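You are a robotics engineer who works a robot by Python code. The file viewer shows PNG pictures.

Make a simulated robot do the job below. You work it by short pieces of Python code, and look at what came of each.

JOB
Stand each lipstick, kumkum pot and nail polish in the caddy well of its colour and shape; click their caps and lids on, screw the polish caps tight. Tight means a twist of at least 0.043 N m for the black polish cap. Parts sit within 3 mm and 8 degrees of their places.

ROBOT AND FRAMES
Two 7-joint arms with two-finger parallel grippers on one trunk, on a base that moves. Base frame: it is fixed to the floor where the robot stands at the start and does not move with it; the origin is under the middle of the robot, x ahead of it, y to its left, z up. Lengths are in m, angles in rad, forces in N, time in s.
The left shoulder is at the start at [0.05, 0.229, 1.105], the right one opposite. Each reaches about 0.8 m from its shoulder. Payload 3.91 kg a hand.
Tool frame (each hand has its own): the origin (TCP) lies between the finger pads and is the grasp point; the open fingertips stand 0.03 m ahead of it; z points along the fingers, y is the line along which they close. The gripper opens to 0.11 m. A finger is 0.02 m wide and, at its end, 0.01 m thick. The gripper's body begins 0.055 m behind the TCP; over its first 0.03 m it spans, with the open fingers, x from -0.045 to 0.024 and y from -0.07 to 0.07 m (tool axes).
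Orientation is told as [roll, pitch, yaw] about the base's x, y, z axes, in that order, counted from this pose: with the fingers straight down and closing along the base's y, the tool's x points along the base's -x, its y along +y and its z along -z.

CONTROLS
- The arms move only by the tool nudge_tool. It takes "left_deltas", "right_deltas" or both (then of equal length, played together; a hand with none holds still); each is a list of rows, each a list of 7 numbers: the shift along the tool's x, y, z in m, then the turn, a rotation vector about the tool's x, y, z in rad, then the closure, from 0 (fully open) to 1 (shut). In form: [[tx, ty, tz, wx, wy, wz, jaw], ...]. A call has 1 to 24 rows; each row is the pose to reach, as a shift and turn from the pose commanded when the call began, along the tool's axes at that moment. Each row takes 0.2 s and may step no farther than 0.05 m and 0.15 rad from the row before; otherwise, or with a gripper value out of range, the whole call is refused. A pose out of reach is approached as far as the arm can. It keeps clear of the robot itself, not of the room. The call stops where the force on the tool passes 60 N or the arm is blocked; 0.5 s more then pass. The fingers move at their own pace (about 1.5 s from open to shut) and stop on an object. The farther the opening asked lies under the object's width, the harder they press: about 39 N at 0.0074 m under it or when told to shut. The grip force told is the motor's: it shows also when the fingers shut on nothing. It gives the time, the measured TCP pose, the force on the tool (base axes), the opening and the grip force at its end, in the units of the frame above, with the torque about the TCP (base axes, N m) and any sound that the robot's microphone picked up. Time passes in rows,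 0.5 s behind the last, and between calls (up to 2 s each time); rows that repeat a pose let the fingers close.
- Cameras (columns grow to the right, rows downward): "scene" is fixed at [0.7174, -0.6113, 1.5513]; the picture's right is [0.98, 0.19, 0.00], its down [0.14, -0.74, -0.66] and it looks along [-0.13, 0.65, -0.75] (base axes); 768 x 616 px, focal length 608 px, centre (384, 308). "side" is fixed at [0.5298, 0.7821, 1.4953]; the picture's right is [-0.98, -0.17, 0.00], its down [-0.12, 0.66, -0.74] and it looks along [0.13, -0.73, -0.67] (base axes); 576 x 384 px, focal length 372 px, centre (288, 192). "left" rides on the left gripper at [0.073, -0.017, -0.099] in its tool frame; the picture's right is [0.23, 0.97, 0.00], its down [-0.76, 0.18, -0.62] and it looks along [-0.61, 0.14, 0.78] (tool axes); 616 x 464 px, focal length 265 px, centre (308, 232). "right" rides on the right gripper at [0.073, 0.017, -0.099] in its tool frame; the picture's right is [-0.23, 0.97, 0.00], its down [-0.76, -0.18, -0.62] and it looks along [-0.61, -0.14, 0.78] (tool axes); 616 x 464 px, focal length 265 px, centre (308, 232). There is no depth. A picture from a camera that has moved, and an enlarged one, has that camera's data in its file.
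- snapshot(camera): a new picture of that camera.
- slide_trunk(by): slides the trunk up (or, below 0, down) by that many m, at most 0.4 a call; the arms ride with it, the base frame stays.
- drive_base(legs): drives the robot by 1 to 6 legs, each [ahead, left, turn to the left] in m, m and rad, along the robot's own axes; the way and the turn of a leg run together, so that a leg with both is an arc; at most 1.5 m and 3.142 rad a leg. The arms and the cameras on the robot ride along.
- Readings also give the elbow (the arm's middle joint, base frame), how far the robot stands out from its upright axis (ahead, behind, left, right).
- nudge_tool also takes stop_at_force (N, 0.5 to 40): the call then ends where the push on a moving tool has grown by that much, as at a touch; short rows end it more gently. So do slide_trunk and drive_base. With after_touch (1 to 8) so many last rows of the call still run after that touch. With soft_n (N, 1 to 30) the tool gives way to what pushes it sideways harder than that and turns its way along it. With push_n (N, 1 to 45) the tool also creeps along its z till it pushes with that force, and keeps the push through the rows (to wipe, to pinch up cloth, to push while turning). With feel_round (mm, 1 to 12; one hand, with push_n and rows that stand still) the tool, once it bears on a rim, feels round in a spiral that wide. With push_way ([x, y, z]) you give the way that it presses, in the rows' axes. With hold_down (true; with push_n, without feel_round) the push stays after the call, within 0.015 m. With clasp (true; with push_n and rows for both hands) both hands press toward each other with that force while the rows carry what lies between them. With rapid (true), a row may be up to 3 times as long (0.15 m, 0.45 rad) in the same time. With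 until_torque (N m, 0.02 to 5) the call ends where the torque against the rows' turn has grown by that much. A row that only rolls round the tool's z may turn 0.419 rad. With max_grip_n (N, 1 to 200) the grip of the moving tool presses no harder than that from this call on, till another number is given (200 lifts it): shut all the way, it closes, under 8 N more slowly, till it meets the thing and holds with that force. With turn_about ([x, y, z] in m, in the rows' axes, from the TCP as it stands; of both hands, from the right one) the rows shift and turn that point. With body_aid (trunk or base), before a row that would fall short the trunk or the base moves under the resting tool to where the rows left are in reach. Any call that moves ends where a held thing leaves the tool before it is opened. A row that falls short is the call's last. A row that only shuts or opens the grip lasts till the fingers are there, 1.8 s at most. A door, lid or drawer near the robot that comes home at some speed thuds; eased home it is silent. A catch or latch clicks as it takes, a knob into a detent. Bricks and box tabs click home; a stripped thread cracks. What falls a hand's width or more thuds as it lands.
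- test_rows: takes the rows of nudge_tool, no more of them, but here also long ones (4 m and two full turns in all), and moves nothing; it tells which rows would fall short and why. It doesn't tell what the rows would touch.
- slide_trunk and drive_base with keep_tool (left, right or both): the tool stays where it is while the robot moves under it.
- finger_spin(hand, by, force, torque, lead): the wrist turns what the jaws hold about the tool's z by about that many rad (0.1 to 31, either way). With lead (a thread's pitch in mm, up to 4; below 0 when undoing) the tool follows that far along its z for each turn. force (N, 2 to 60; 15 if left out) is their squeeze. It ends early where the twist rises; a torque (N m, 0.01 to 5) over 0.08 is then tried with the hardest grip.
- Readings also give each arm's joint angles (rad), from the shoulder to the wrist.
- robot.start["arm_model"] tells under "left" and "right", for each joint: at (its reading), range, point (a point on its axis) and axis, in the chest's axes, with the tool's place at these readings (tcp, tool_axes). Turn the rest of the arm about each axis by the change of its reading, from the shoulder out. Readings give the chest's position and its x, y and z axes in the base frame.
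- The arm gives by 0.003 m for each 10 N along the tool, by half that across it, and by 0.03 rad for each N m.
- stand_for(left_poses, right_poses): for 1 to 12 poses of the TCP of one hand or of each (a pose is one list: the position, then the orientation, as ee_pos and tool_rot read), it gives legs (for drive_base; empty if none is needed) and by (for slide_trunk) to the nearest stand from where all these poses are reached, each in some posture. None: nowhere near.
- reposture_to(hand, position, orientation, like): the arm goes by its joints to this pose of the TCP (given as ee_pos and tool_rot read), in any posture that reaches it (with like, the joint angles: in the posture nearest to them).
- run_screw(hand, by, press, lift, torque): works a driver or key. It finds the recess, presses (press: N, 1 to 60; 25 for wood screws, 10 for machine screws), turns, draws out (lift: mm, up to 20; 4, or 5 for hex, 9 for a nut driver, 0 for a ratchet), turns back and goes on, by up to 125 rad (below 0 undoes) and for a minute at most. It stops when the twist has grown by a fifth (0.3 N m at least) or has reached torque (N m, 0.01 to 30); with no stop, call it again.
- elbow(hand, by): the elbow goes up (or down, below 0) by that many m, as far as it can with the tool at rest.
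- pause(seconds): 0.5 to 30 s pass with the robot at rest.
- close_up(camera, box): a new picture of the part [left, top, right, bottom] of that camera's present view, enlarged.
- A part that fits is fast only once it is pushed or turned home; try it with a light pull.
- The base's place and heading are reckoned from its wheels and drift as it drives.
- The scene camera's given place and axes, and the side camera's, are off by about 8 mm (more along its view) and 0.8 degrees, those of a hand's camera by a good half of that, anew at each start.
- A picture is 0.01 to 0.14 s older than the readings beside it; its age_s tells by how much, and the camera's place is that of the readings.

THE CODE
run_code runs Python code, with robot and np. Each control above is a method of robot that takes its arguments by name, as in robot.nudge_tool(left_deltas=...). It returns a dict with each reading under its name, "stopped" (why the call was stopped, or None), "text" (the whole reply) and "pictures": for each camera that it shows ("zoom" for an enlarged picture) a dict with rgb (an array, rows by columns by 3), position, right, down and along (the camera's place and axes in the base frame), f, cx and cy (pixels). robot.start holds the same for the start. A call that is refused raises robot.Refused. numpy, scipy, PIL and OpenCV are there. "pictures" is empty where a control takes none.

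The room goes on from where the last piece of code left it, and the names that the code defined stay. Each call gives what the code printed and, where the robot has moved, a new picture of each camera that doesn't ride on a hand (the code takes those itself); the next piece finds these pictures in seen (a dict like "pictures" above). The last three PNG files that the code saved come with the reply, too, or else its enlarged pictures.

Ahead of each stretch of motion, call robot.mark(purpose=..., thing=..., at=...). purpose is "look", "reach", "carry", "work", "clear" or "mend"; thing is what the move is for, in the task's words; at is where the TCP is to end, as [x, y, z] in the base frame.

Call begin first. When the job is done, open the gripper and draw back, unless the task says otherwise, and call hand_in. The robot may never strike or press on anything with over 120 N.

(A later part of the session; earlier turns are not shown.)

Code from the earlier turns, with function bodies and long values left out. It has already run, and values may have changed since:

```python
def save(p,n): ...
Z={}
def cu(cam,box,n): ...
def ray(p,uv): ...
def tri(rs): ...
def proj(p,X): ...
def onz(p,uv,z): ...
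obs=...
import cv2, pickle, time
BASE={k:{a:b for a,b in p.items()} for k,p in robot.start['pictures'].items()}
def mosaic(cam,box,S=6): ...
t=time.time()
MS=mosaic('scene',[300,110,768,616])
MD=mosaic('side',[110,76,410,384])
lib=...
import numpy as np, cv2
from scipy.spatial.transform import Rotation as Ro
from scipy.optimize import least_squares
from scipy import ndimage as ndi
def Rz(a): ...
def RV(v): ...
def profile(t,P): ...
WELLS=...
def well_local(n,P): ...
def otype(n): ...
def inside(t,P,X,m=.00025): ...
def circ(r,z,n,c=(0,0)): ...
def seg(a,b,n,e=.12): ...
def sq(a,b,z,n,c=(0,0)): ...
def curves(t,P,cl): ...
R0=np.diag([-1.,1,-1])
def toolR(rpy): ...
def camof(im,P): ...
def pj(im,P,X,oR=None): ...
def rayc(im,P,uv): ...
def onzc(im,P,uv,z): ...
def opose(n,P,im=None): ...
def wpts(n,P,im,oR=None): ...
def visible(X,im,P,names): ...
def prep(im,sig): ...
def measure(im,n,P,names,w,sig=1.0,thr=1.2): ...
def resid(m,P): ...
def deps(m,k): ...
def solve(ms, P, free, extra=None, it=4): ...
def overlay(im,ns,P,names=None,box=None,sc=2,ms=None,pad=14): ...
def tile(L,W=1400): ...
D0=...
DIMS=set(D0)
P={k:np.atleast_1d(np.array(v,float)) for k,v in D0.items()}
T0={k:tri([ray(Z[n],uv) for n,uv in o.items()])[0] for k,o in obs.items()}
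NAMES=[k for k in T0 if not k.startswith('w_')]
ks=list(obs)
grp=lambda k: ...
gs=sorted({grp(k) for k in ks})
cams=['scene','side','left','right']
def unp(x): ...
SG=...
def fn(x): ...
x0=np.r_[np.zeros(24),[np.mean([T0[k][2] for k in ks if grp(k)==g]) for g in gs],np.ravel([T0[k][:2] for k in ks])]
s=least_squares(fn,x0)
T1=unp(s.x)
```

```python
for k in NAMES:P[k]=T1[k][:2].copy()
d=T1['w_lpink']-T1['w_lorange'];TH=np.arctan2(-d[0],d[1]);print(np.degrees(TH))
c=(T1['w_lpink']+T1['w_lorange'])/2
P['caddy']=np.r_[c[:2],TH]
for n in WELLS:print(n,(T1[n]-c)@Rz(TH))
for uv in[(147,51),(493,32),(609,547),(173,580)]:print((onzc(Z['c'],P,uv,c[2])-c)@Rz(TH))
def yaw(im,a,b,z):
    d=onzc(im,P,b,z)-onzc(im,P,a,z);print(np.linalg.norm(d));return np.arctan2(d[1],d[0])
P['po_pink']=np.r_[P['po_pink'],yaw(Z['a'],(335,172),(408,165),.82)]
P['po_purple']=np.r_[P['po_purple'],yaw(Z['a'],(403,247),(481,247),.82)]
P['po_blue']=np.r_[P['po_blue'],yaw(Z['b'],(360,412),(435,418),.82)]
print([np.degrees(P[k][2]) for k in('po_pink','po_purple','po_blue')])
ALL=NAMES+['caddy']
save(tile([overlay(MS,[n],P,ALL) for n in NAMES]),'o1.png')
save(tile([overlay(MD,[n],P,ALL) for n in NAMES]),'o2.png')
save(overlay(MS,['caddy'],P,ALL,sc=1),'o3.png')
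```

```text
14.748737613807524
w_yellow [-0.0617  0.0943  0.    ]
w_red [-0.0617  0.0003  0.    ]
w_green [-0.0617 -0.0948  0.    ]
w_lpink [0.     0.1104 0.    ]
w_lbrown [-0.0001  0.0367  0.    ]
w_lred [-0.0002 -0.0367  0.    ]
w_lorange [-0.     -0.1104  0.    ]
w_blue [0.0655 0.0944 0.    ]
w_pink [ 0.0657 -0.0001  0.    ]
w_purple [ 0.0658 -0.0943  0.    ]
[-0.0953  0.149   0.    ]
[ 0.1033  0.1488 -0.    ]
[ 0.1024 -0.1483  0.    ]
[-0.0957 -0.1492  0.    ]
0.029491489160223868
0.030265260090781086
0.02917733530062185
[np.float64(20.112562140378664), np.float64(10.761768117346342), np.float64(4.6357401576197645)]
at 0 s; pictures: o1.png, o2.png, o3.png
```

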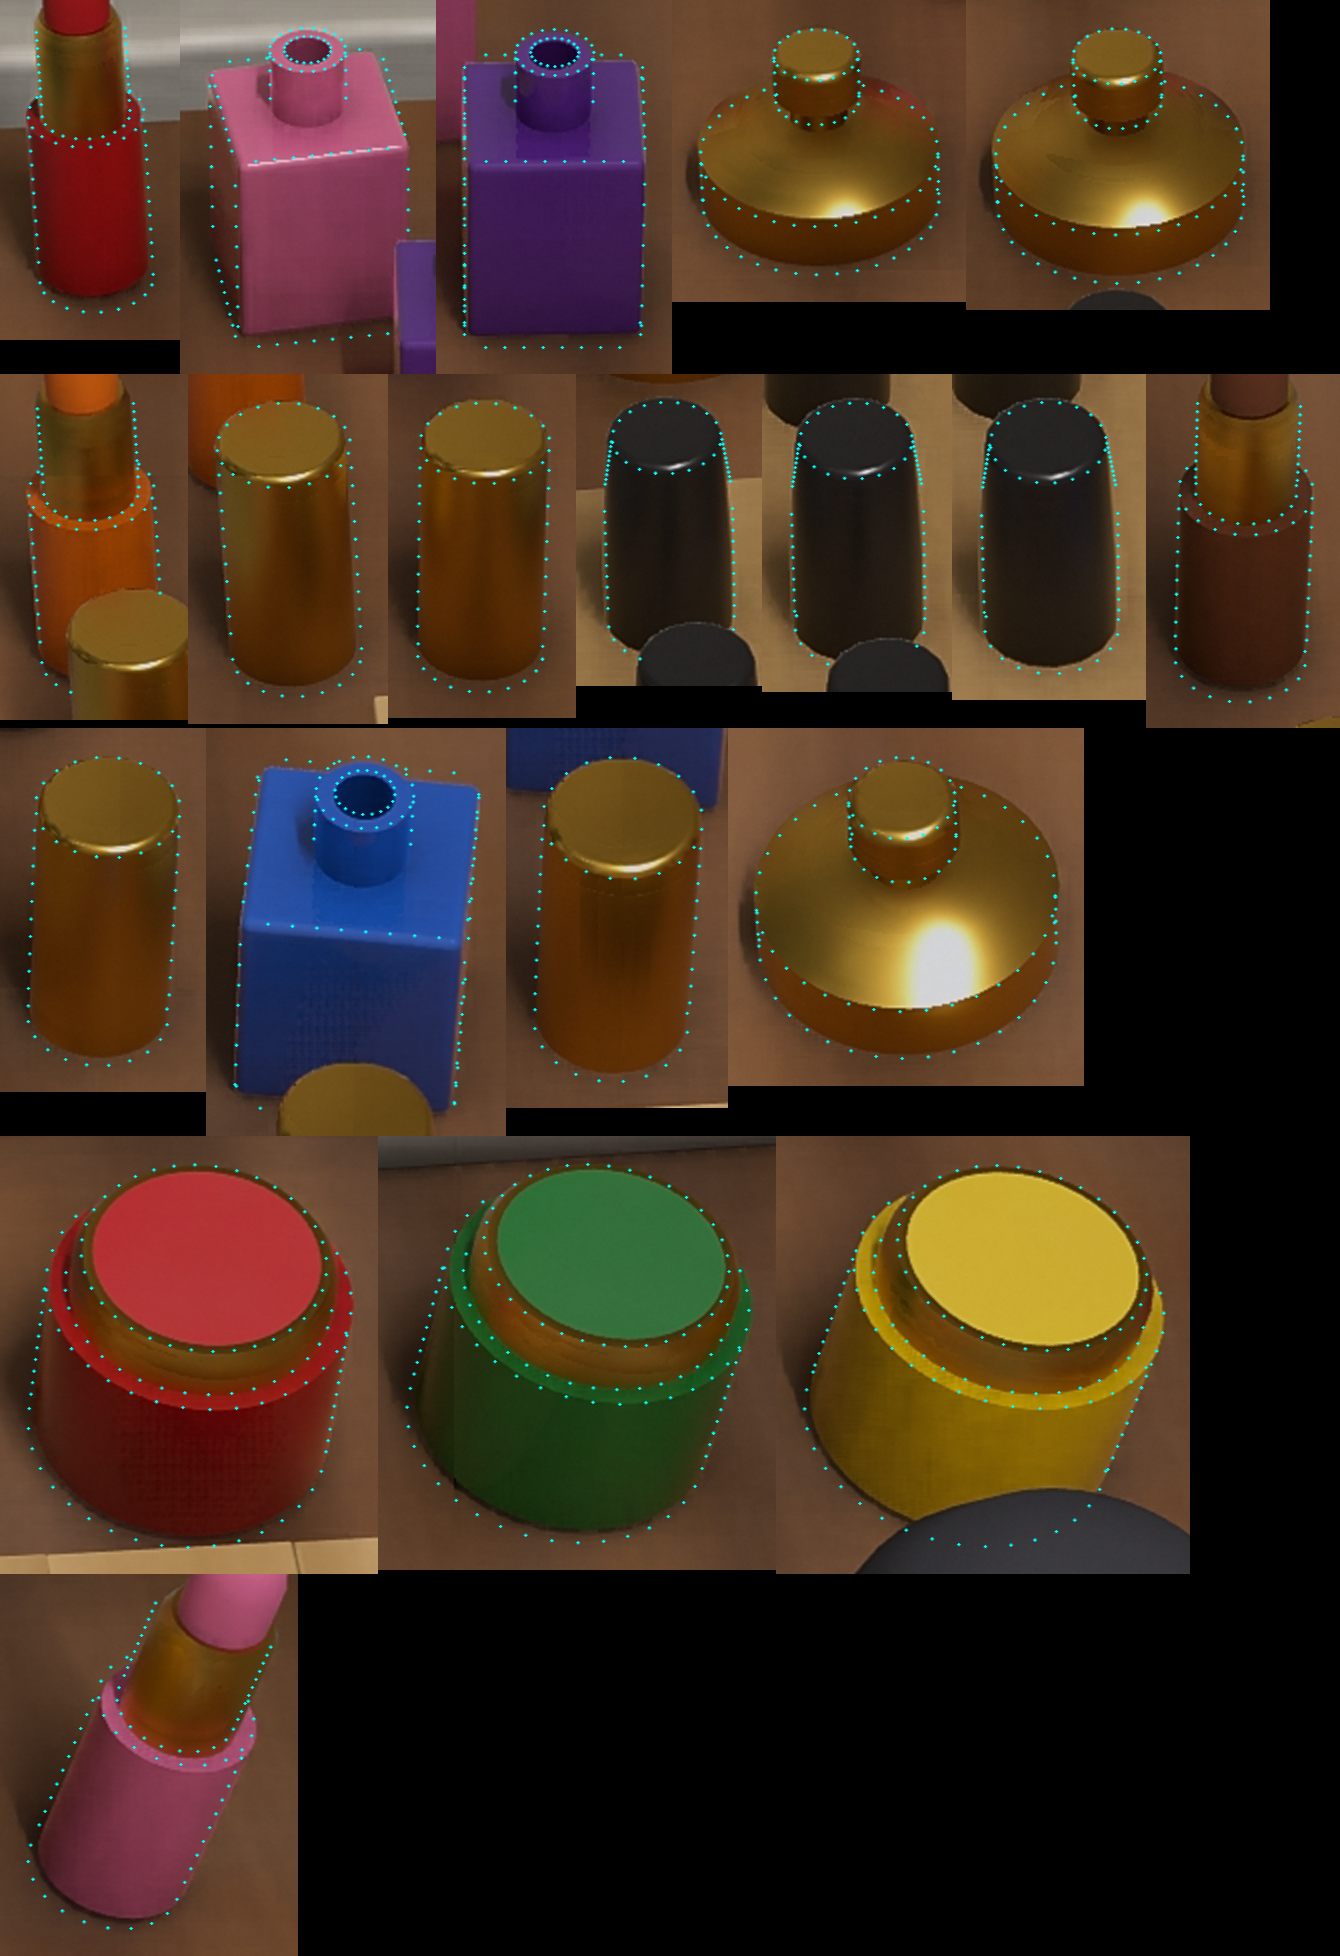

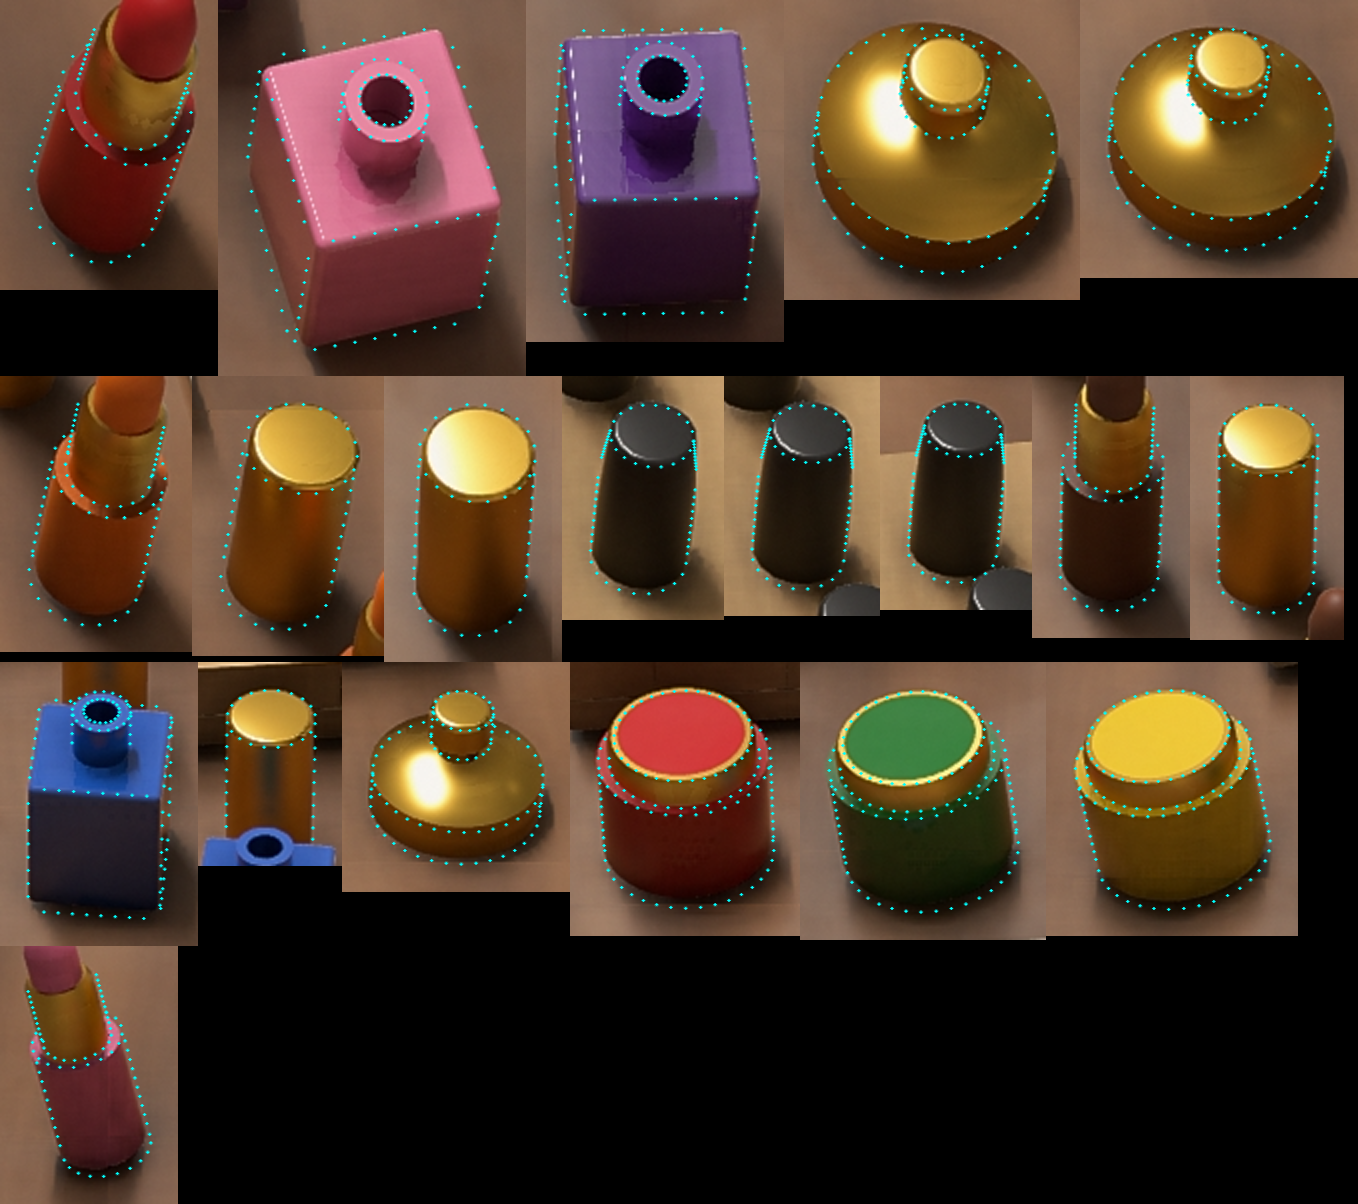

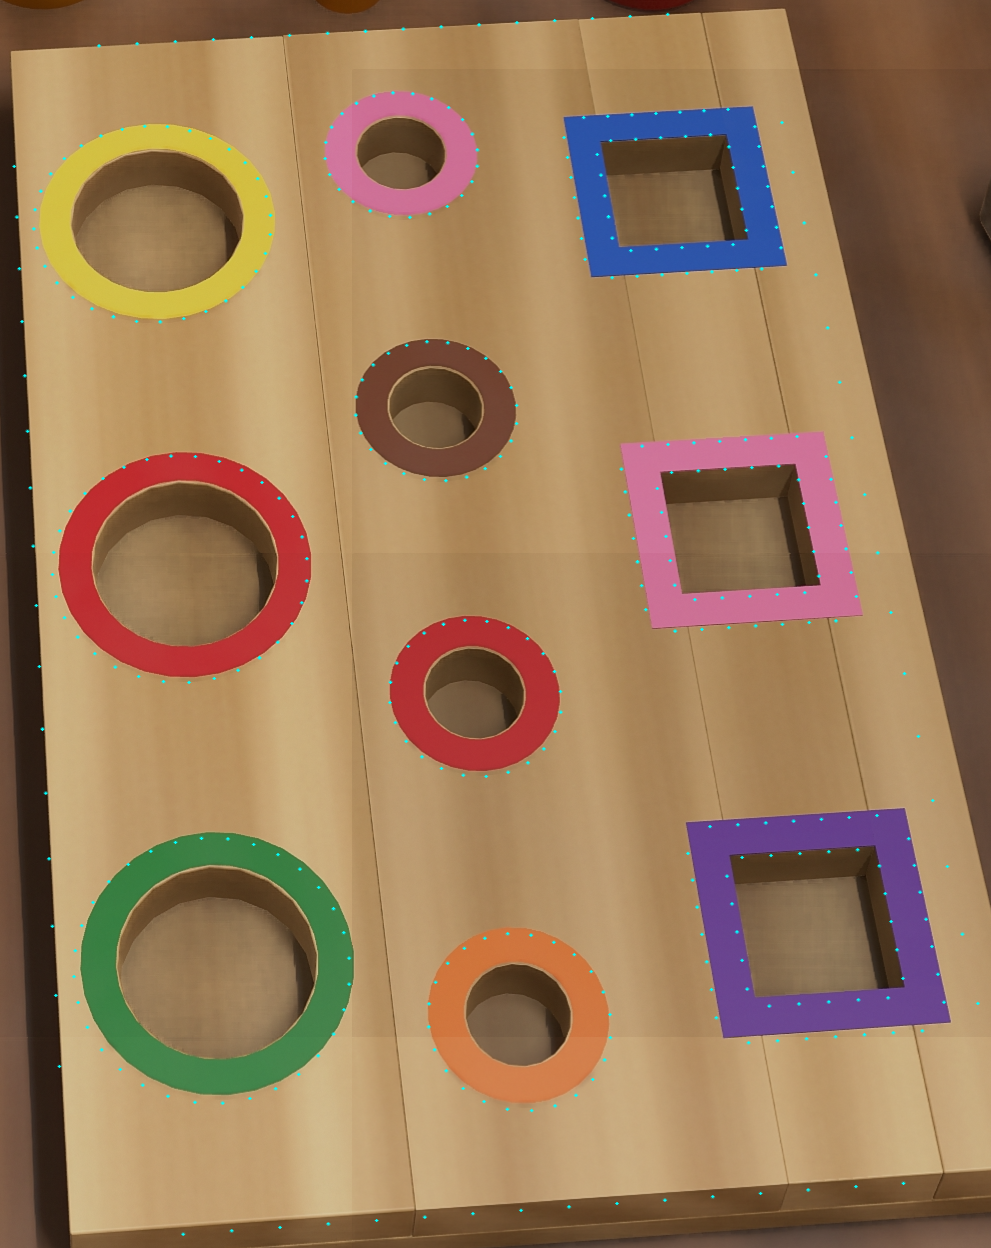

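```python
P['caddy'][:2]+=(Rz(TH)@[.0037,0,0])[:2]
P['cd_dim']=np.array([.0992,.149]);P['cd_lay']=np.array([-.0654,-.0037,.062,.0945,.0736])
P['zt'][0]=.783;P['cd_h'][0]=.0267
for k in 'ls_h ls_h2 cap_h pot_h pot_h2 lid_h2 lid_h3 po_h po_h2 rack_h'.split():P[k]-=.0015
for n in('l1','l2','r1'):
    Z[n]['mask']=np.zeros(Z[n]['rgb'].shape[:2],np.uint8)
cv2.fillPoly(Z['l1']['mask'],[np.array([(238,228),(285,236),(460,464),(250,464),(190,310)])],1)
cv2.fillPoly(Z['l2']['mask'],[np.array([(0,0),(182,0),(182,120),(55,335),(616,420),(616,464),(0,464)])],1)
cv2.fillPoly(Z['r1']['mask'],[np.array([(0,366),(616,278),(616,464),(0,464)])],1)
for n in('l1','l2','r1'):Z[n]['mask']=Z[n]['mask']>0
pairs=[(MS,n) for n in ALL]+[(MD,n) for n in ALL]+[(Z['l1'],n) for n in('ls_red','ls_orange','capA','capB','lid2','po_pink')]+[(Z['l2'],n) for n in('bk1','bk2','bk3','capC','ls_brown','po_blue')]+[(Z['r1'],n) for n in('caddy','lid3','capD','po_blue')]
free={k:(None,.01) for k in ALL+['zt']}
free.update({k:(P[k].copy(),.002) for k in DIMS});free.update({'cam_'+c:(np.zeros(6),SG[c]) for c in cams})
for w in(5,4,3,2.5):
    ms=[measure(im,n,P,ALL,w) for im,n in pairs];sd=solve(ms,P,free,it=2)
    print(w,np.median(abs(np.concatenate([resid(m,P) for m in ms]))))
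MS0=ms
for k in sorted(DIMS):print(k,P[k]*1000)
for c in cams:print(c,P['cam_'+c],sd['cam_'+c])
TH=P['caddy'][2];RT=Rz(TH);print(np.degrees(TH),P['zt'],sd['zt'])
for k in ALL:print(k,P[k],(np.r_[P[k][:2],0]@RT)[:2])
zt=P['zt'][0]
print('table',[ (onzc(MS,P,np.array(uv)/.4,zt)@RT) for uv in[(57,99),(77,1200),(615,75),(1120,1165)]])
print('table',[ (onzc(MD,P,np.array(uv)/.6,zt)@RT) for uv in[(1040,1082),(722,23),(277,42),(27,1105)]])
x,e=tri([rayc(MS,P,np.array((692,586))/.4),rayc(MD,P,np.array((384,214))/.6)]);print('peg ball centre',x@RT,e)
x,e=tri([rayc(MS,P,np.array((822,800))/.4),rayc(MD,P,np.array((355,132))/.6)]);print('peg2 ball centre',x@RT,e)
x,e=tri([rayc(MS,P,np.array((341,465))/.4),rayc(MD,P,np.array((602,457))/.6)]);print('tray corner',x@RT,e)
x,e=tri([rayc(MS,P,np.array((772,435))/.4),rayc(MD,P,np.array((189,485))/.6)]);print('tray corner',x@RT,e)
save(tile([overlay(MS,[n],P,ALL,sc=3,pad=40) for n in ('ls_pink','pot_red','lid3','capD','bk3','po_blue')],1900),'o1.png')
save(cu('side',[380,0,576,384],'rb'),'o2.png')
save(cu('scene',[0,150,400,560],'rb2'),'o3.png')
```

```text
5 0.3464971613683913
4 0.3194212156017353
3 0.3108654255520448
2.5 0.3059981002796214
bk_h [35.9181]
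bk_r [9.2077]
bk_r2 [8.0329]
cap_h [41.5005]
cap_r [10.0017]
cd_dim [ 99.3961 149.3514]
cd_h [26.7639]
cd_lay [-65.5894  -3.8848  61.7872  94.5317  73.6352]
cd_w [28.7643 18.8172 23.9361 15.7894]
lid_h [9.6174]
lid_h2 [19.7252]
lid_h3 [27.5746]
lid_r [20.3876]
lid_r2 [7.0873]
ls_h [31.4794]
ls_h2 [51.5012]
ls_r [9.8262]
ls_r2 [7.4269]
ls_r3 [6.]
po_a [14.6933]
po_h [34.8958]
po_h2 [46.5975]
po_r [6.3727]
po_r2 [3.9208]
pot_h [27.3145]
pot_h2 [33.856]
pot_r [19.7759]
pot_r2 [17.2196]
pot_r3 [15.6965]
rack_h [25.1425]
scene [ 0.0014  0.0058  0.0005 -0.0003  0.005   0.0025] [0.0022 0.0021 0.0035 0.0003 0.0015 0.0016]
side [-0.0029 -0.0035  0.0066  0.0023 -0.0001  0.002 ] [0.0022 0.002  0.0033 0.0003 0.0016 0.0015]
left [ 0.0007  0.0024  0.0019  0.0009 -0.001  -0.0081] [0.0015 0.0017 0.002  0.0011 0.0014 0.0017]
right [ 0.0004 -0.0033 -0.0058  0.0011  0.0001 -0.0038] [0.0018 0.0018 0.0022 0.0017 0.0018 0.0018]
14.773205632089782 [0.7828] [0.0025]
ls_red [0.4272 0.4306] [0.5229 0.3075]
po_pink [0.5046 0.442  0.3887] [0.6007 0.2987]
po_purple [0.5442 0.3959 0.213 ] [0.6271 0.244 ]
lid1 [0.4888 0.3656] [0.5658 0.2289]
lid2 [0.5156 0.2927] [0.5732 0.1515]
ls_orange [0.4595 0.2921] [0.5188 0.1653]
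capA [0.4774 0.2488] [0.525  0.1189]
capB [0.5736 0.3114] [0.634  0.1548]
bk1 [0.5378 0.1904] [0.5686 0.047 ]
bk2 [0.5523 0.1429] [ 0.5705 -0.0027]
bk3 [0.5668 0.0953] [ 0.5724 -0.0524]
ls_brown [0.6043 0.1991] [0.6351 0.0384]
capC [0.6284 0.1341] [ 0.6418 -0.0306]
po_blue [0.6457 0.0415 0.0601] [ 0.6349 -0.1246]
capD [ 0.6527 -0.0096] [ 0.6286 -0.1757]
lid3 [ 0.5708 -0.0133] [ 0.5485 -0.1584]
pot_red [0.73   0.0154] [ 0.7098 -0.1712]
pot_green [0.846  0.0562] [ 0.8323 -0.1614]
pot_yellow [0.9174 0.058 ] [ 0.9019 -0.1779]
ls_pink [0.9711 0.0807] [ 0.9596 -0.1696]
caddy [ 0.7085 -0.187   0.2578] [ 0.6374 -0.3615]
table [array([0.4894, 0.349 , 0.7828]), array([ 0.4945, -0.5718,  0.7828]), array([1.0007, 0.3525, 0.7828]), array([ 1.0076, -0.5916,  0.7828])]
table [array([0.4884, 0.3516, 0.7828]), array([ 0.4964, -0.8516,  0.7828]), array([ 1.0122, -0.848 ,  0.7828]), array([1.0016, 0.3195, 0.7828])]
peg ball centre [ 0.846  -0.3083  0.8948] [0.0015261670376197295, 0.0015261670376197612]
peg2 ball centre [ 0.8763 -0.4418  0.8926] [0.0014621547033054107, 0.0014621547033051773]
tray corner [ 0.6834 -0.1163  0.794 ] [0.00020824063081792437, 0.0002082406308182042]
tray corner [ 0.9888 -0.1107  0.7959] [0.0003622615596811002, 0.0003622615596807686]
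rb (384, 576, 3) {'position': array([0.5298, 0.7821, 1.4953]), 'right': array([-0.9847, -0.1745,  0.    ]), 'down': array([-0.1173,  0.6617, -0.7405]), 'along': array([ 0.1292, -0.7292, -0.672 ]), 'f': 371.9, 'cx': 288.0, 'cy': 192.0, 'age_s': 0.102}
rb2 (616, 768, 3) {'position': array([ 0.7174, -0.6113,  1.5513]), 'right': array([0.9815, 0.1916, 0.    ]), 'down': array([ 0.144 , -0.7376, -0.6597]), 'along': array([-0.1264,  0.6475, -0.7515]), 'f': 913.6, 'cx': 576.9, 'cy': 237.4, 'age_s': 0.073}
at 0 s; pictures: o2.png, rb2.png, o3.png
```

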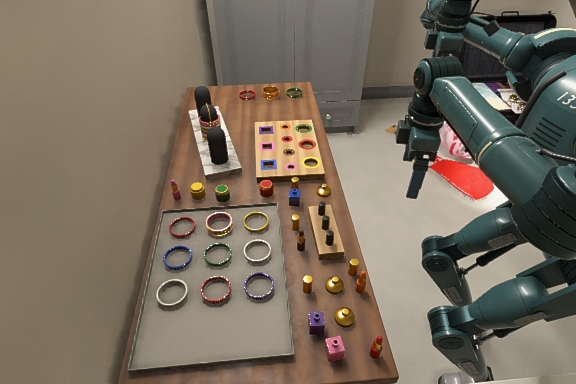

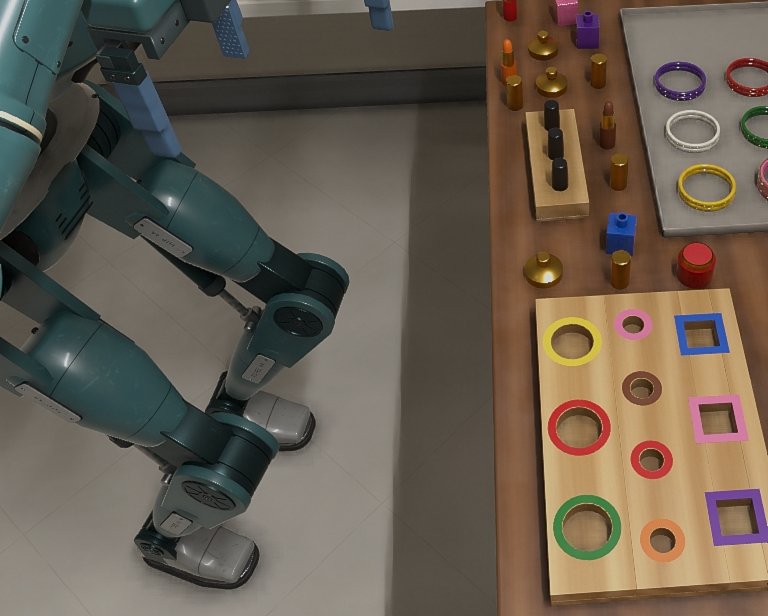

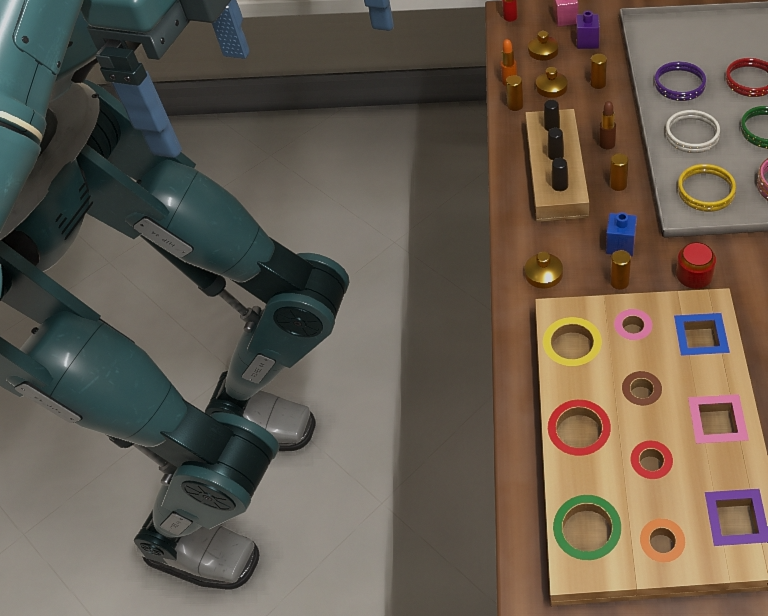

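```python
AM=robot.start['arm_model']
def fk(q,h='left'):
    m=AM[h];R=np.eye(3);t=np.zeros(3);pts=[]
    for i in range(7):
        p=np.array(m['point'][i]);a=np.array(m['axis'][i]);pts.append(R@p+t)
        Q=RV(a/np.linalg.norm(a)*(q[i]-m['at'][i]));t=R@(p-Q@p)+t;R=R@Q
    return R@m['tcp']+t,R@np.array(m['tool_axes']).T,np.array(pts)
q0=np.array(AM['left']['at']);rg=np.array(AM['left']['range'])
for j4 in(.035,.3,.6,.9,1.2,2,2.3,2.51):
    q=q0.copy();q[3]=j4;_,_,pt=fk(q);print(j4,round(np.linalg.norm(pt[5]-pt[1]),3))
def ik(p,R,qi,w=.003):
    def f(q):
        a,b,_=fk(q);return np.r_[a-p,.2*Ro.from_matrix(b@R.T).as_rotvec(),w*(q-q0)]
    s=least_squares(f,np.clip(qi,rg[:,0]+.02,rg[:,1]-.02),bounds=(rg[:,0]+.01,rg[:,1]-.01));return s.x,np.linalg.norm(s.fun[:6])
def wellpos(n):
    p,Q=opose('caddy',P);return p+Q@well_local(n,P)
for su,sv,hd in[(.33,-.12,-15),(.33,-.12,-35)]:
    h=TH+np.radians(hd);sh=RT@[su,sv,0];b=sh-Rz(h)@[.05,.229,0];b[2]=1.104
    print('stand',b,b@RT,'right hand',(b+Rz(h)@[.3275,-.128,0])@RT)
    for n in NAMES+list(WELLS):
        p=(wellpos(n) if n in WELLS else np.r_[P[n][:2],0]).copy();p[2]=.85
        R=toolR([0,-.3 if n in('ls_pink','w_lpink') else 0,TH])
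        q,e=ik((p-b)@Rz(h),Rz(h).T@R,q0);print(n.ljust(10),np.round(q,2),round(e,3),np.round((b+Rz(h)@fk(q)[2][3])@RT,2))
poses=[[*P[n][:2],.835,0,0,TH] for n in('ls_red','po_pink','pot_yellow','lid3','bk3','ls_orange')]+[[*wellpos(n)[:2],.87,0,0,TH] for n in('w_purple','w_green','w_yellow')]+[[*P['ls_pink'],.835,0,-.3,TH]]
print(robot.stand_for(left_poses=[[float(v) for v in p] for p in poses])['text'])
```

```text
0.035 0.611
0.3 0.609
0.6 0.595
0.9 0.567
1.2 0.526
2 0.363
2.3 0.286
2.51 0.228
stand [ 0.2988 -0.2607  1.104 ] [ 0.2224 -0.3283  1.104 ] right hand [ 0.5056 -0.5367  1.104 ]
ls_red     [ 0.83  2.14 -1.55  1.78 -1.57  0.88 -2.99] 0.063 [0.29 0.17 1.21]
po_pink    [ 0.95  1.95 -1.45  1.61 -1.57  1.08 -2.99] 0.058 [0.33 0.19 1.16]
po_purple  [ 1.14  1.88 -1.5   1.64 -1.58  1.22 -2.99] 0.034 [0.34 0.19 1.14]
lid1       [ 1.14  2.06 -1.57  1.84 -1.58  1.16 -2.99] 0.029 [0.29 0.18 1.16]
lid2       [ 1.63  2.06 -1.81  1.97 -1.67  1.4  -2.96] 0.0 [0.28 0.19 1.09]
ls_orange  [ 1.24  2.21 -1.65  2.08 -1.59  1.17 -2.99] 0.006 [0.24 0.17 1.16]
capA       [ 1.58  2.2  -1.81  2.19 -1.71  1.39 -2.88] 0.0 [0.24 0.18 1.1 ]
capB       [ 1.67  1.86 -1.84  1.78 -1.64  1.4  -2.95] 0.0 [0.34 0.19 1.09]
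bk1        [ 1.62  1.96 -1.85  2.25 -1.73  1.4  -2.57] 0.0 [0.31 0.19 1.09]
bk2        [ 1.63  1.84 -1.88  2.34 -1.76  1.4  -2.37] 0.0 [0.35 0.19 1.09]
bk3        [ 1.65  1.68 -1.91  2.4  -1.78  1.4  -2.15] 0.0 [0.39 0.18 1.1 ]
ls_brown   [ 1.67  1.74 -1.88  2.05 -1.68  1.39 -2.55] 0.0 [0.38 0.19 1.09]
capC       [ 1.67  1.57 -1.9   2.13 -1.69  1.38 -2.31] 0.0 [0.43 0.17 1.1 ]
po_blue    [ 1.66  1.3  -1.91  2.2  -1.7   1.36 -1.97] 0.0 [0.5  0.14 1.11]
capD       [ 1.65  1.13 -1.9   2.21 -1.7   1.35 -1.79] 0.0 [0.54 0.1  1.11]
lid3       [ 1.62  1.27 -1.93  2.5  -1.81  1.38 -1.64] 0.0 [0.51 0.13 1.1 ]
pot_red    [ 1.65  1.03 -1.88  1.9  -1.61  1.33 -2.02] 0.0 [0.57 0.08 1.11]
pot_green  [ 1.6   0.81 -1.83  1.31 -1.49  1.34 -2.39] 0.0 [0.61 0.02 1.11]
pot_yellow [ 1.54  0.54 -1.79  0.79 -1.42  1.39 -2.64] 0.0 [ 0.63 -0.05  1.09]
ls_pink    [ 1.54  0.55 -1.82  0.78 -1.55  1.1  -2.61] 0.0 [ 0.63 -0.05  1.09]
w_yellow   [ 1.6   0.81 -1.85  2.28 -1.73  1.36 -1.39] 0.0 [0.6  0.02 1.1 ]
w_red      [ 1.59  0.47 -1.81  2.06 -1.66  1.36 -1.28] 0.0 [ 0.64 -0.08  1.11]
w_green    [ 1.6   0.16 -1.8   1.76 -1.59  1.34 -1.28] 0.0 [ 0.64 -0.17  1.11]
w_lpink    [ 1.58  0.87 -1.87  2.29 -2.06  1.4  -1.38] 0.0 [0.6  0.04 1.1 ]
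w_lbrown   [ 1.61  0.61 -1.83  1.97 -1.63  1.34 -1.52] 0.0 [ 0.63 -0.03  1.11]
w_lred     [ 1.6   0.37 -1.81  1.77 -1.59  1.34 -1.48] 0.0 [ 0.64 -0.11  1.11]
w_lorange  [ 1.6   0.13 -1.81  1.52 -1.53  1.34 -1.5 ] 0.0 [ 0.64 -0.18  1.11]
w_blue     [ 1.63  0.76 -1.85  1.84 -1.59  1.33 -1.81] 0.0 [0.61 0.01 1.11]
w_pink     [ 1.61  0.47 -1.82  1.64 -1.55  1.34 -1.72] 0.0 [ 0.64 -0.08  1.11]
w_purple   [ 1.59  0.17 -1.81  1.34 -1.5   1.35 -1.72] 0.0 [ 0.64 -0.17  1.1 ]
stand [ 0.2236 -0.2295  1.104 ] [ 0.1577 -0.2789  1.104 ] right hand [ 0.3525 -0.5716  1.104 ]
ls_red     [ 1.06  2.43 -1.86  1.78 -1.57  0.87 -2.99] 0.063 [0.29 0.17 1.21]
po_pink    [ 1.22  2.26 -1.77  1.61 -1.57  1.07 -2.99] 0.058 [0.33 0.19 1.16]
po_purple  [ 1.35  2.22 -1.74  1.64 -1.57  1.21 -2.99] 0.034 [0.34 0.19 1.14]
lid1       [ 1.29  2.38 -1.77  1.84 -1.57  1.15 -2.99] 0.029 [0.29 0.18 1.16]
lid2       [ 1.58  2.41 -1.78  1.97 -1.66  1.38 -2.95] 0.0 [0.28 0.19 1.1 ]
ls_orange  [ 1.32  2.54 -1.79  2.08 -1.58  1.16 -2.99] 0.006 [0.25 0.17 1.16]
capA       [ 1.54  2.55 -1.8   2.19 -1.7   1.35 -2.88] 0.0 [0.24 0.18 1.11]
capB       [ 1.62  2.21 -1.79  1.78 -1.64  1.4  -2.95] 0.0 [0.34 0.19 1.09]
bk1        [ 1.58  2.31 -1.82  2.25 -1.73  1.39 -2.57] 0.0 [0.31 0.19 1.1 ]
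bk2        [ 1.59  2.19 -1.84  2.34 -1.76  1.4  -2.36] 0.0 [0.35 0.19 1.1 ]
bk3        [ 1.61  2.04 -1.87  2.4  -1.78  1.41 -2.15] 0.0 [0.39 0.18 1.09]
ls_brown   [ 1.63  2.09 -1.82  2.05 -1.69  1.41 -2.55] 0.0 [0.38 0.19 1.09]
capC       [ 1.65  1.92 -1.85  2.13 -1.71  1.41 -2.31] 0.0 [0.43 0.17 1.09]
po_blue    [ 1.67  1.66 -1.9   2.2  -1.72  1.39 -1.97] 0.0 [0.5  0.14 1.1 ]
capD       [ 1.67  1.49 -1.91  2.21 -1.71  1.37 -1.8 ] 0.0 [0.54 0.11 1.1 ]
lid3       [ 1.64  1.63 -1.94  2.5  -1.81  1.4  -1.64] 0.0 [0.51 0.13 1.1 ]
pot_red    [ 1.68  1.39 -1.9   1.9  -1.62  1.35 -2.02] 0.0 [0.56 0.08 1.11]
pot_green  [ 1.63  1.16 -1.87  1.31 -1.48  1.34 -2.39] 0.0 [0.61 0.02 1.11]
pot_yellow [ 1.55  0.89 -1.81  0.79 -1.4   1.38 -2.64] 0.0 [ 0.63 -0.05  1.09]
ls_pink    [ 1.54  0.89 -1.84  0.78 -1.53  1.09 -2.61] 0.0 [ 0.63 -0.05  1.09]
w_yellow   [ 1.63  1.16 -1.89  2.28 -1.72  1.36 -1.39] 0.0 [0.61 0.02 1.11]
w_red      [ 1.62  0.81 -1.84  2.06 -1.66  1.35 -1.28] 0.0 [ 0.64 -0.08  1.11]
w_green    [ 1.61  0.51 -1.82  1.76 -1.58  1.34 -1.28] 0.0 [ 0.64 -0.17  1.11]
w_lpink    [ 1.62  1.21 -1.91  2.29 -2.06  1.39 -1.38] 0.0 [0.6  0.04 1.1 ]
w_lbrown   [ 1.64  0.96 -1.86  1.97 -1.63  1.34 -1.52] 0.0 [ 0.63 -0.03  1.11]
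w_lred     [ 1.62  0.72 -1.84  1.77 -1.58  1.33 -1.48] 0.0 [ 0.64 -0.11  1.11]
w_lorange  [ 1.61  0.48 -1.82  1.52 -1.53  1.34 -1.5 ] 0.0 [ 0.63 -0.18  1.11]
w_blue     [ 1.65  1.11 -1.88  1.84 -1.6   1.33 -1.81] 0.0 [0.61 0.01 1.11]
w_pink     [ 1.63  0.82 -1.85  1.64 -1.55  1.33 -1.72] 0.0 [ 0.64 -0.08  1.11]
w_purple   [ 1.6   0.51 -1.82  1.34 -1.49  1.34 -1.72] 0.0 [ 0.64 -0.17  1.11]
legs: [[0.3, -0.15, 0.0], [0.0, 0.0, -0.524]]
by: -0.3
at 0 s; pictures: scene, side
```

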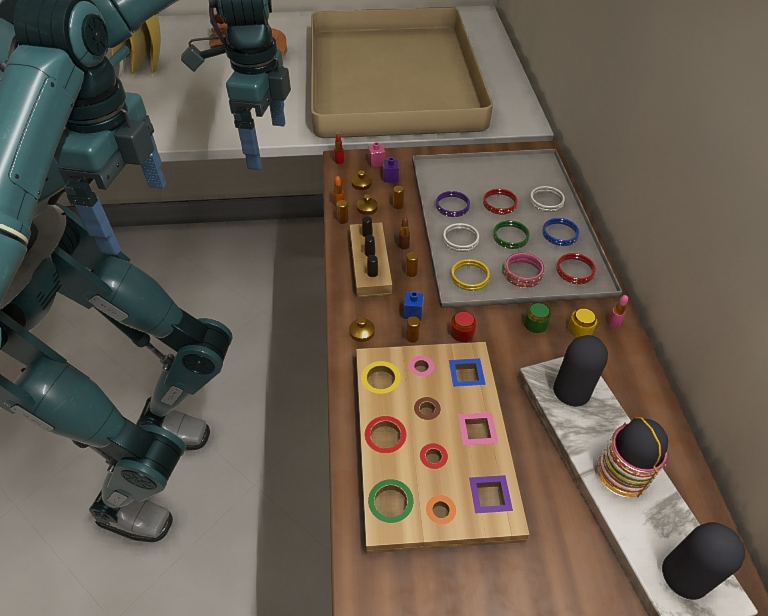

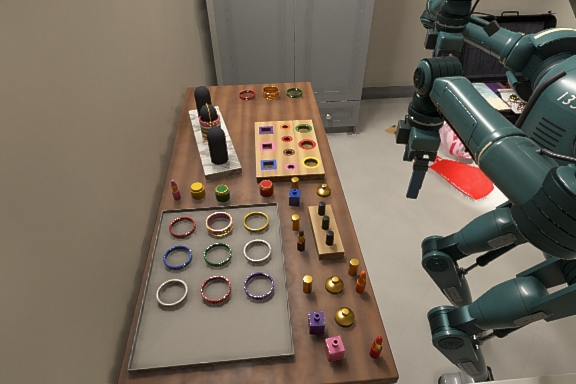

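```python
h=TH+np.radians(-32);b=RT@[.33,-.105,0]-Rz(h)@[.05,.229,0]
V=np.array([[np.sin(h)/h,-(1-np.cos(h))/h],[(1-np.cos(h))/h,np.sin(h)/h]]);al=np.linalg.solve(V,b[:2]);print(b,h,al)
robot.mark(purpose='reach',thing='red lipstick',at=[float(P['ls_red'][0]),float(P['ls_red'][1]),.831])
r=robot.drive_base(legs=[[float(al[0]),float(al[1]),float(h)]]);print(r['text'])
for k,p in r['pictures'].items():print(k,{a:b for a,b in p.items() if a!='rgb'})
s=robot.snapshot(camera='left');print(s.keys());save(s['pictures']['left'],'o1.png')
```

```text
[ 0.2303 -0.2213  0.    ] -0.3006642812840487 [ 0.2618 -0.185 ]
clock: 2.5
left_ee_pos: [0.6484, -0.1939, 1.0305]
left_tool_rot: [0.001, -0.001, -0.291]
left_ft_force: [0.1, 0.4, -0.1]
left_torque: [-0.04, 0.02, 0.0]
left_opening: 0.1098
left_grasp_force: 0.0
left_joint angles: [1.946, 0.754, -1.63, 1.99, -1.241, 1.641, -1.901]
left_elbow: [0.6156, 0.1028, 1.1906]
right_ee_pos: [0.5103, -0.4431, 1.1059]
right_tool_rot: [0.001, 0.001, -0.292]
right_ft_force: [-0.3, -0.6, 0.2]
right_torque: [0.03, -0.01, -0.02]
right_opening: 0.11
right_grasp_force: 0.1
right_joint angles: [1.752, 0.627, -1.086, 2.046, -1.134, 2.011, -1.587]
right_elbow: [0.4118, -0.6935, 1.1617]
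trunk travel left (down, up): [-0.325, 0.178]
robot x, y, heading: [0.2297, -0.2242, -0.29]
stands out: [0.434, 0.295, 0.487, 0.465]
chest position: [0.2325, -0.2254, 1.104]
chest axes: [[0.9579, -0.287, -0.0002], [0.287, 0.9579, 0.0], [0.0001, -0.0001, 1.0]]
dict_keys(['stopped', 'text', 'taken', 'pictures'])
at 3 s; pictures: scene, side, o1.png
```

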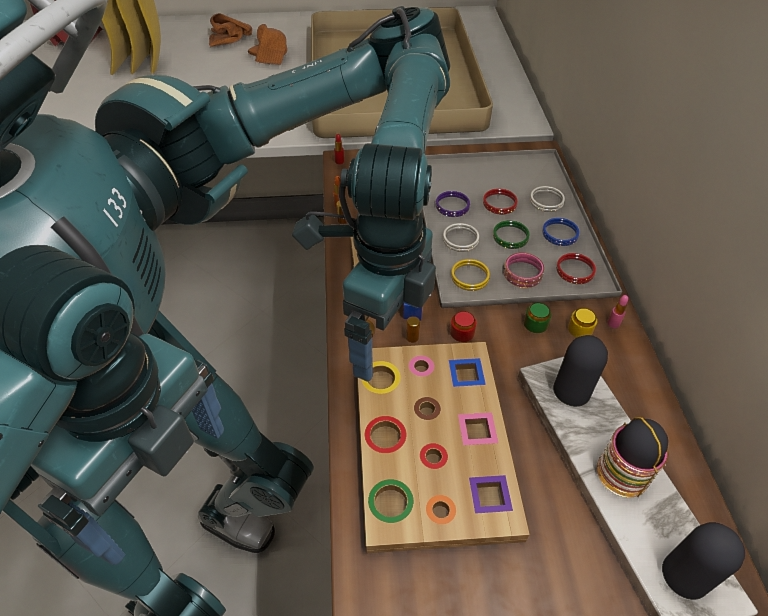

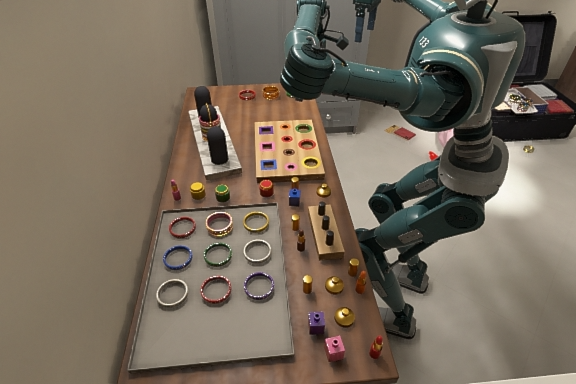

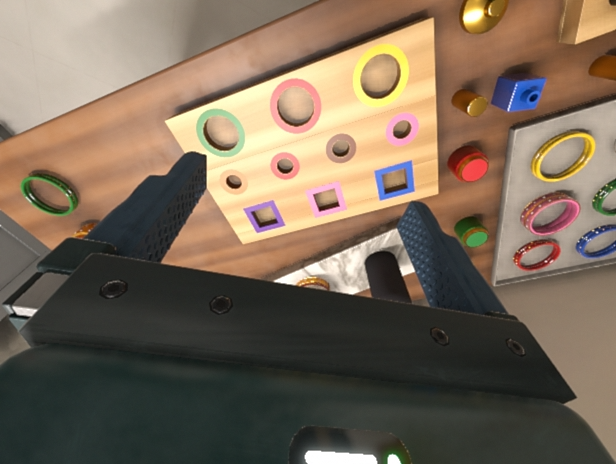

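```python
R_last=r
for k,p in seen.items():print(k,{a:b for a,b in p.items() if a!='rgb'})
print(s['taken'],s['text'])
def zoom(cam,box):
    p=dict(robot.close_up(camera=cam,box=[float(v) for v in box])['pictures']['zoom']);p['cam']=cam;return p
Z['f1']=zoom('left',[90,135,250,255]);Z['f2']=zoom('left',[360,190,520,310])
Z['f3']=zoom('scene',[320,285,448,388]);Z['f4']=zoom('side',[270,0,366,64])
Z['h1']=zoom('left',[150,0,470,250]);Z['h2']=zoom('left',[380,0,616,260])
print({a:b for a,b in Z['h1'].items() if a!='rgb'})
save(np.hstack([Z['f1']['rgb'],Z['f2']['rgb']]),'o1.png');save(tile([Z['f3']['rgb'],Z['f4']['rgb']]),'o2.png')
save(tile([overlay(Z['h1'],ALL,P,box='all',sc=1.3),overlay(Z['h2'],ALL,P,box='all',sc=1.3)],1700),'o3.png')
```

```text
scene {'position': array([ 0.7174, -0.6113,  1.5513]), 'right': array([0.9815, 0.1916, 0.    ]), 'down': array([ 0.144 , -0.7376, -0.6597]), 'along': array([-0.1264,  0.6475, -0.7515]), 'f': 608.1, 'cx': 384.0, 'cy': 308.0, 'age_s': 0.12}
side {'position': array([0.5298, 0.7821, 1.4953]), 'right': array([-0.9847, -0.1745,  0.    ]), 'down': array([-0.1173,  0.6617, -0.7405]), 'along': array([ 0.1292, -0.7292, -0.672 ]), 'f': 371.9, 'cx': 288.0, 'cy': 192.0, 'age_s': 0.082}
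 taken
{'position': array([ 0.5722, -0.1897,  1.1288]), 'right': array([ 0.0602,  0.9982, -0.0005]), 'down': array([ 0.7808, -0.0468,  0.6231]), 'along': array([ 0.6219, -0.038 , -0.7822]), 'f': 491.6, 'cx': 304.3, 'cy': 430.6, 'age_s': 0.028, 'cam': 'left'}
at 3 s; pictures: o1.png, o2.png, o3.png
```

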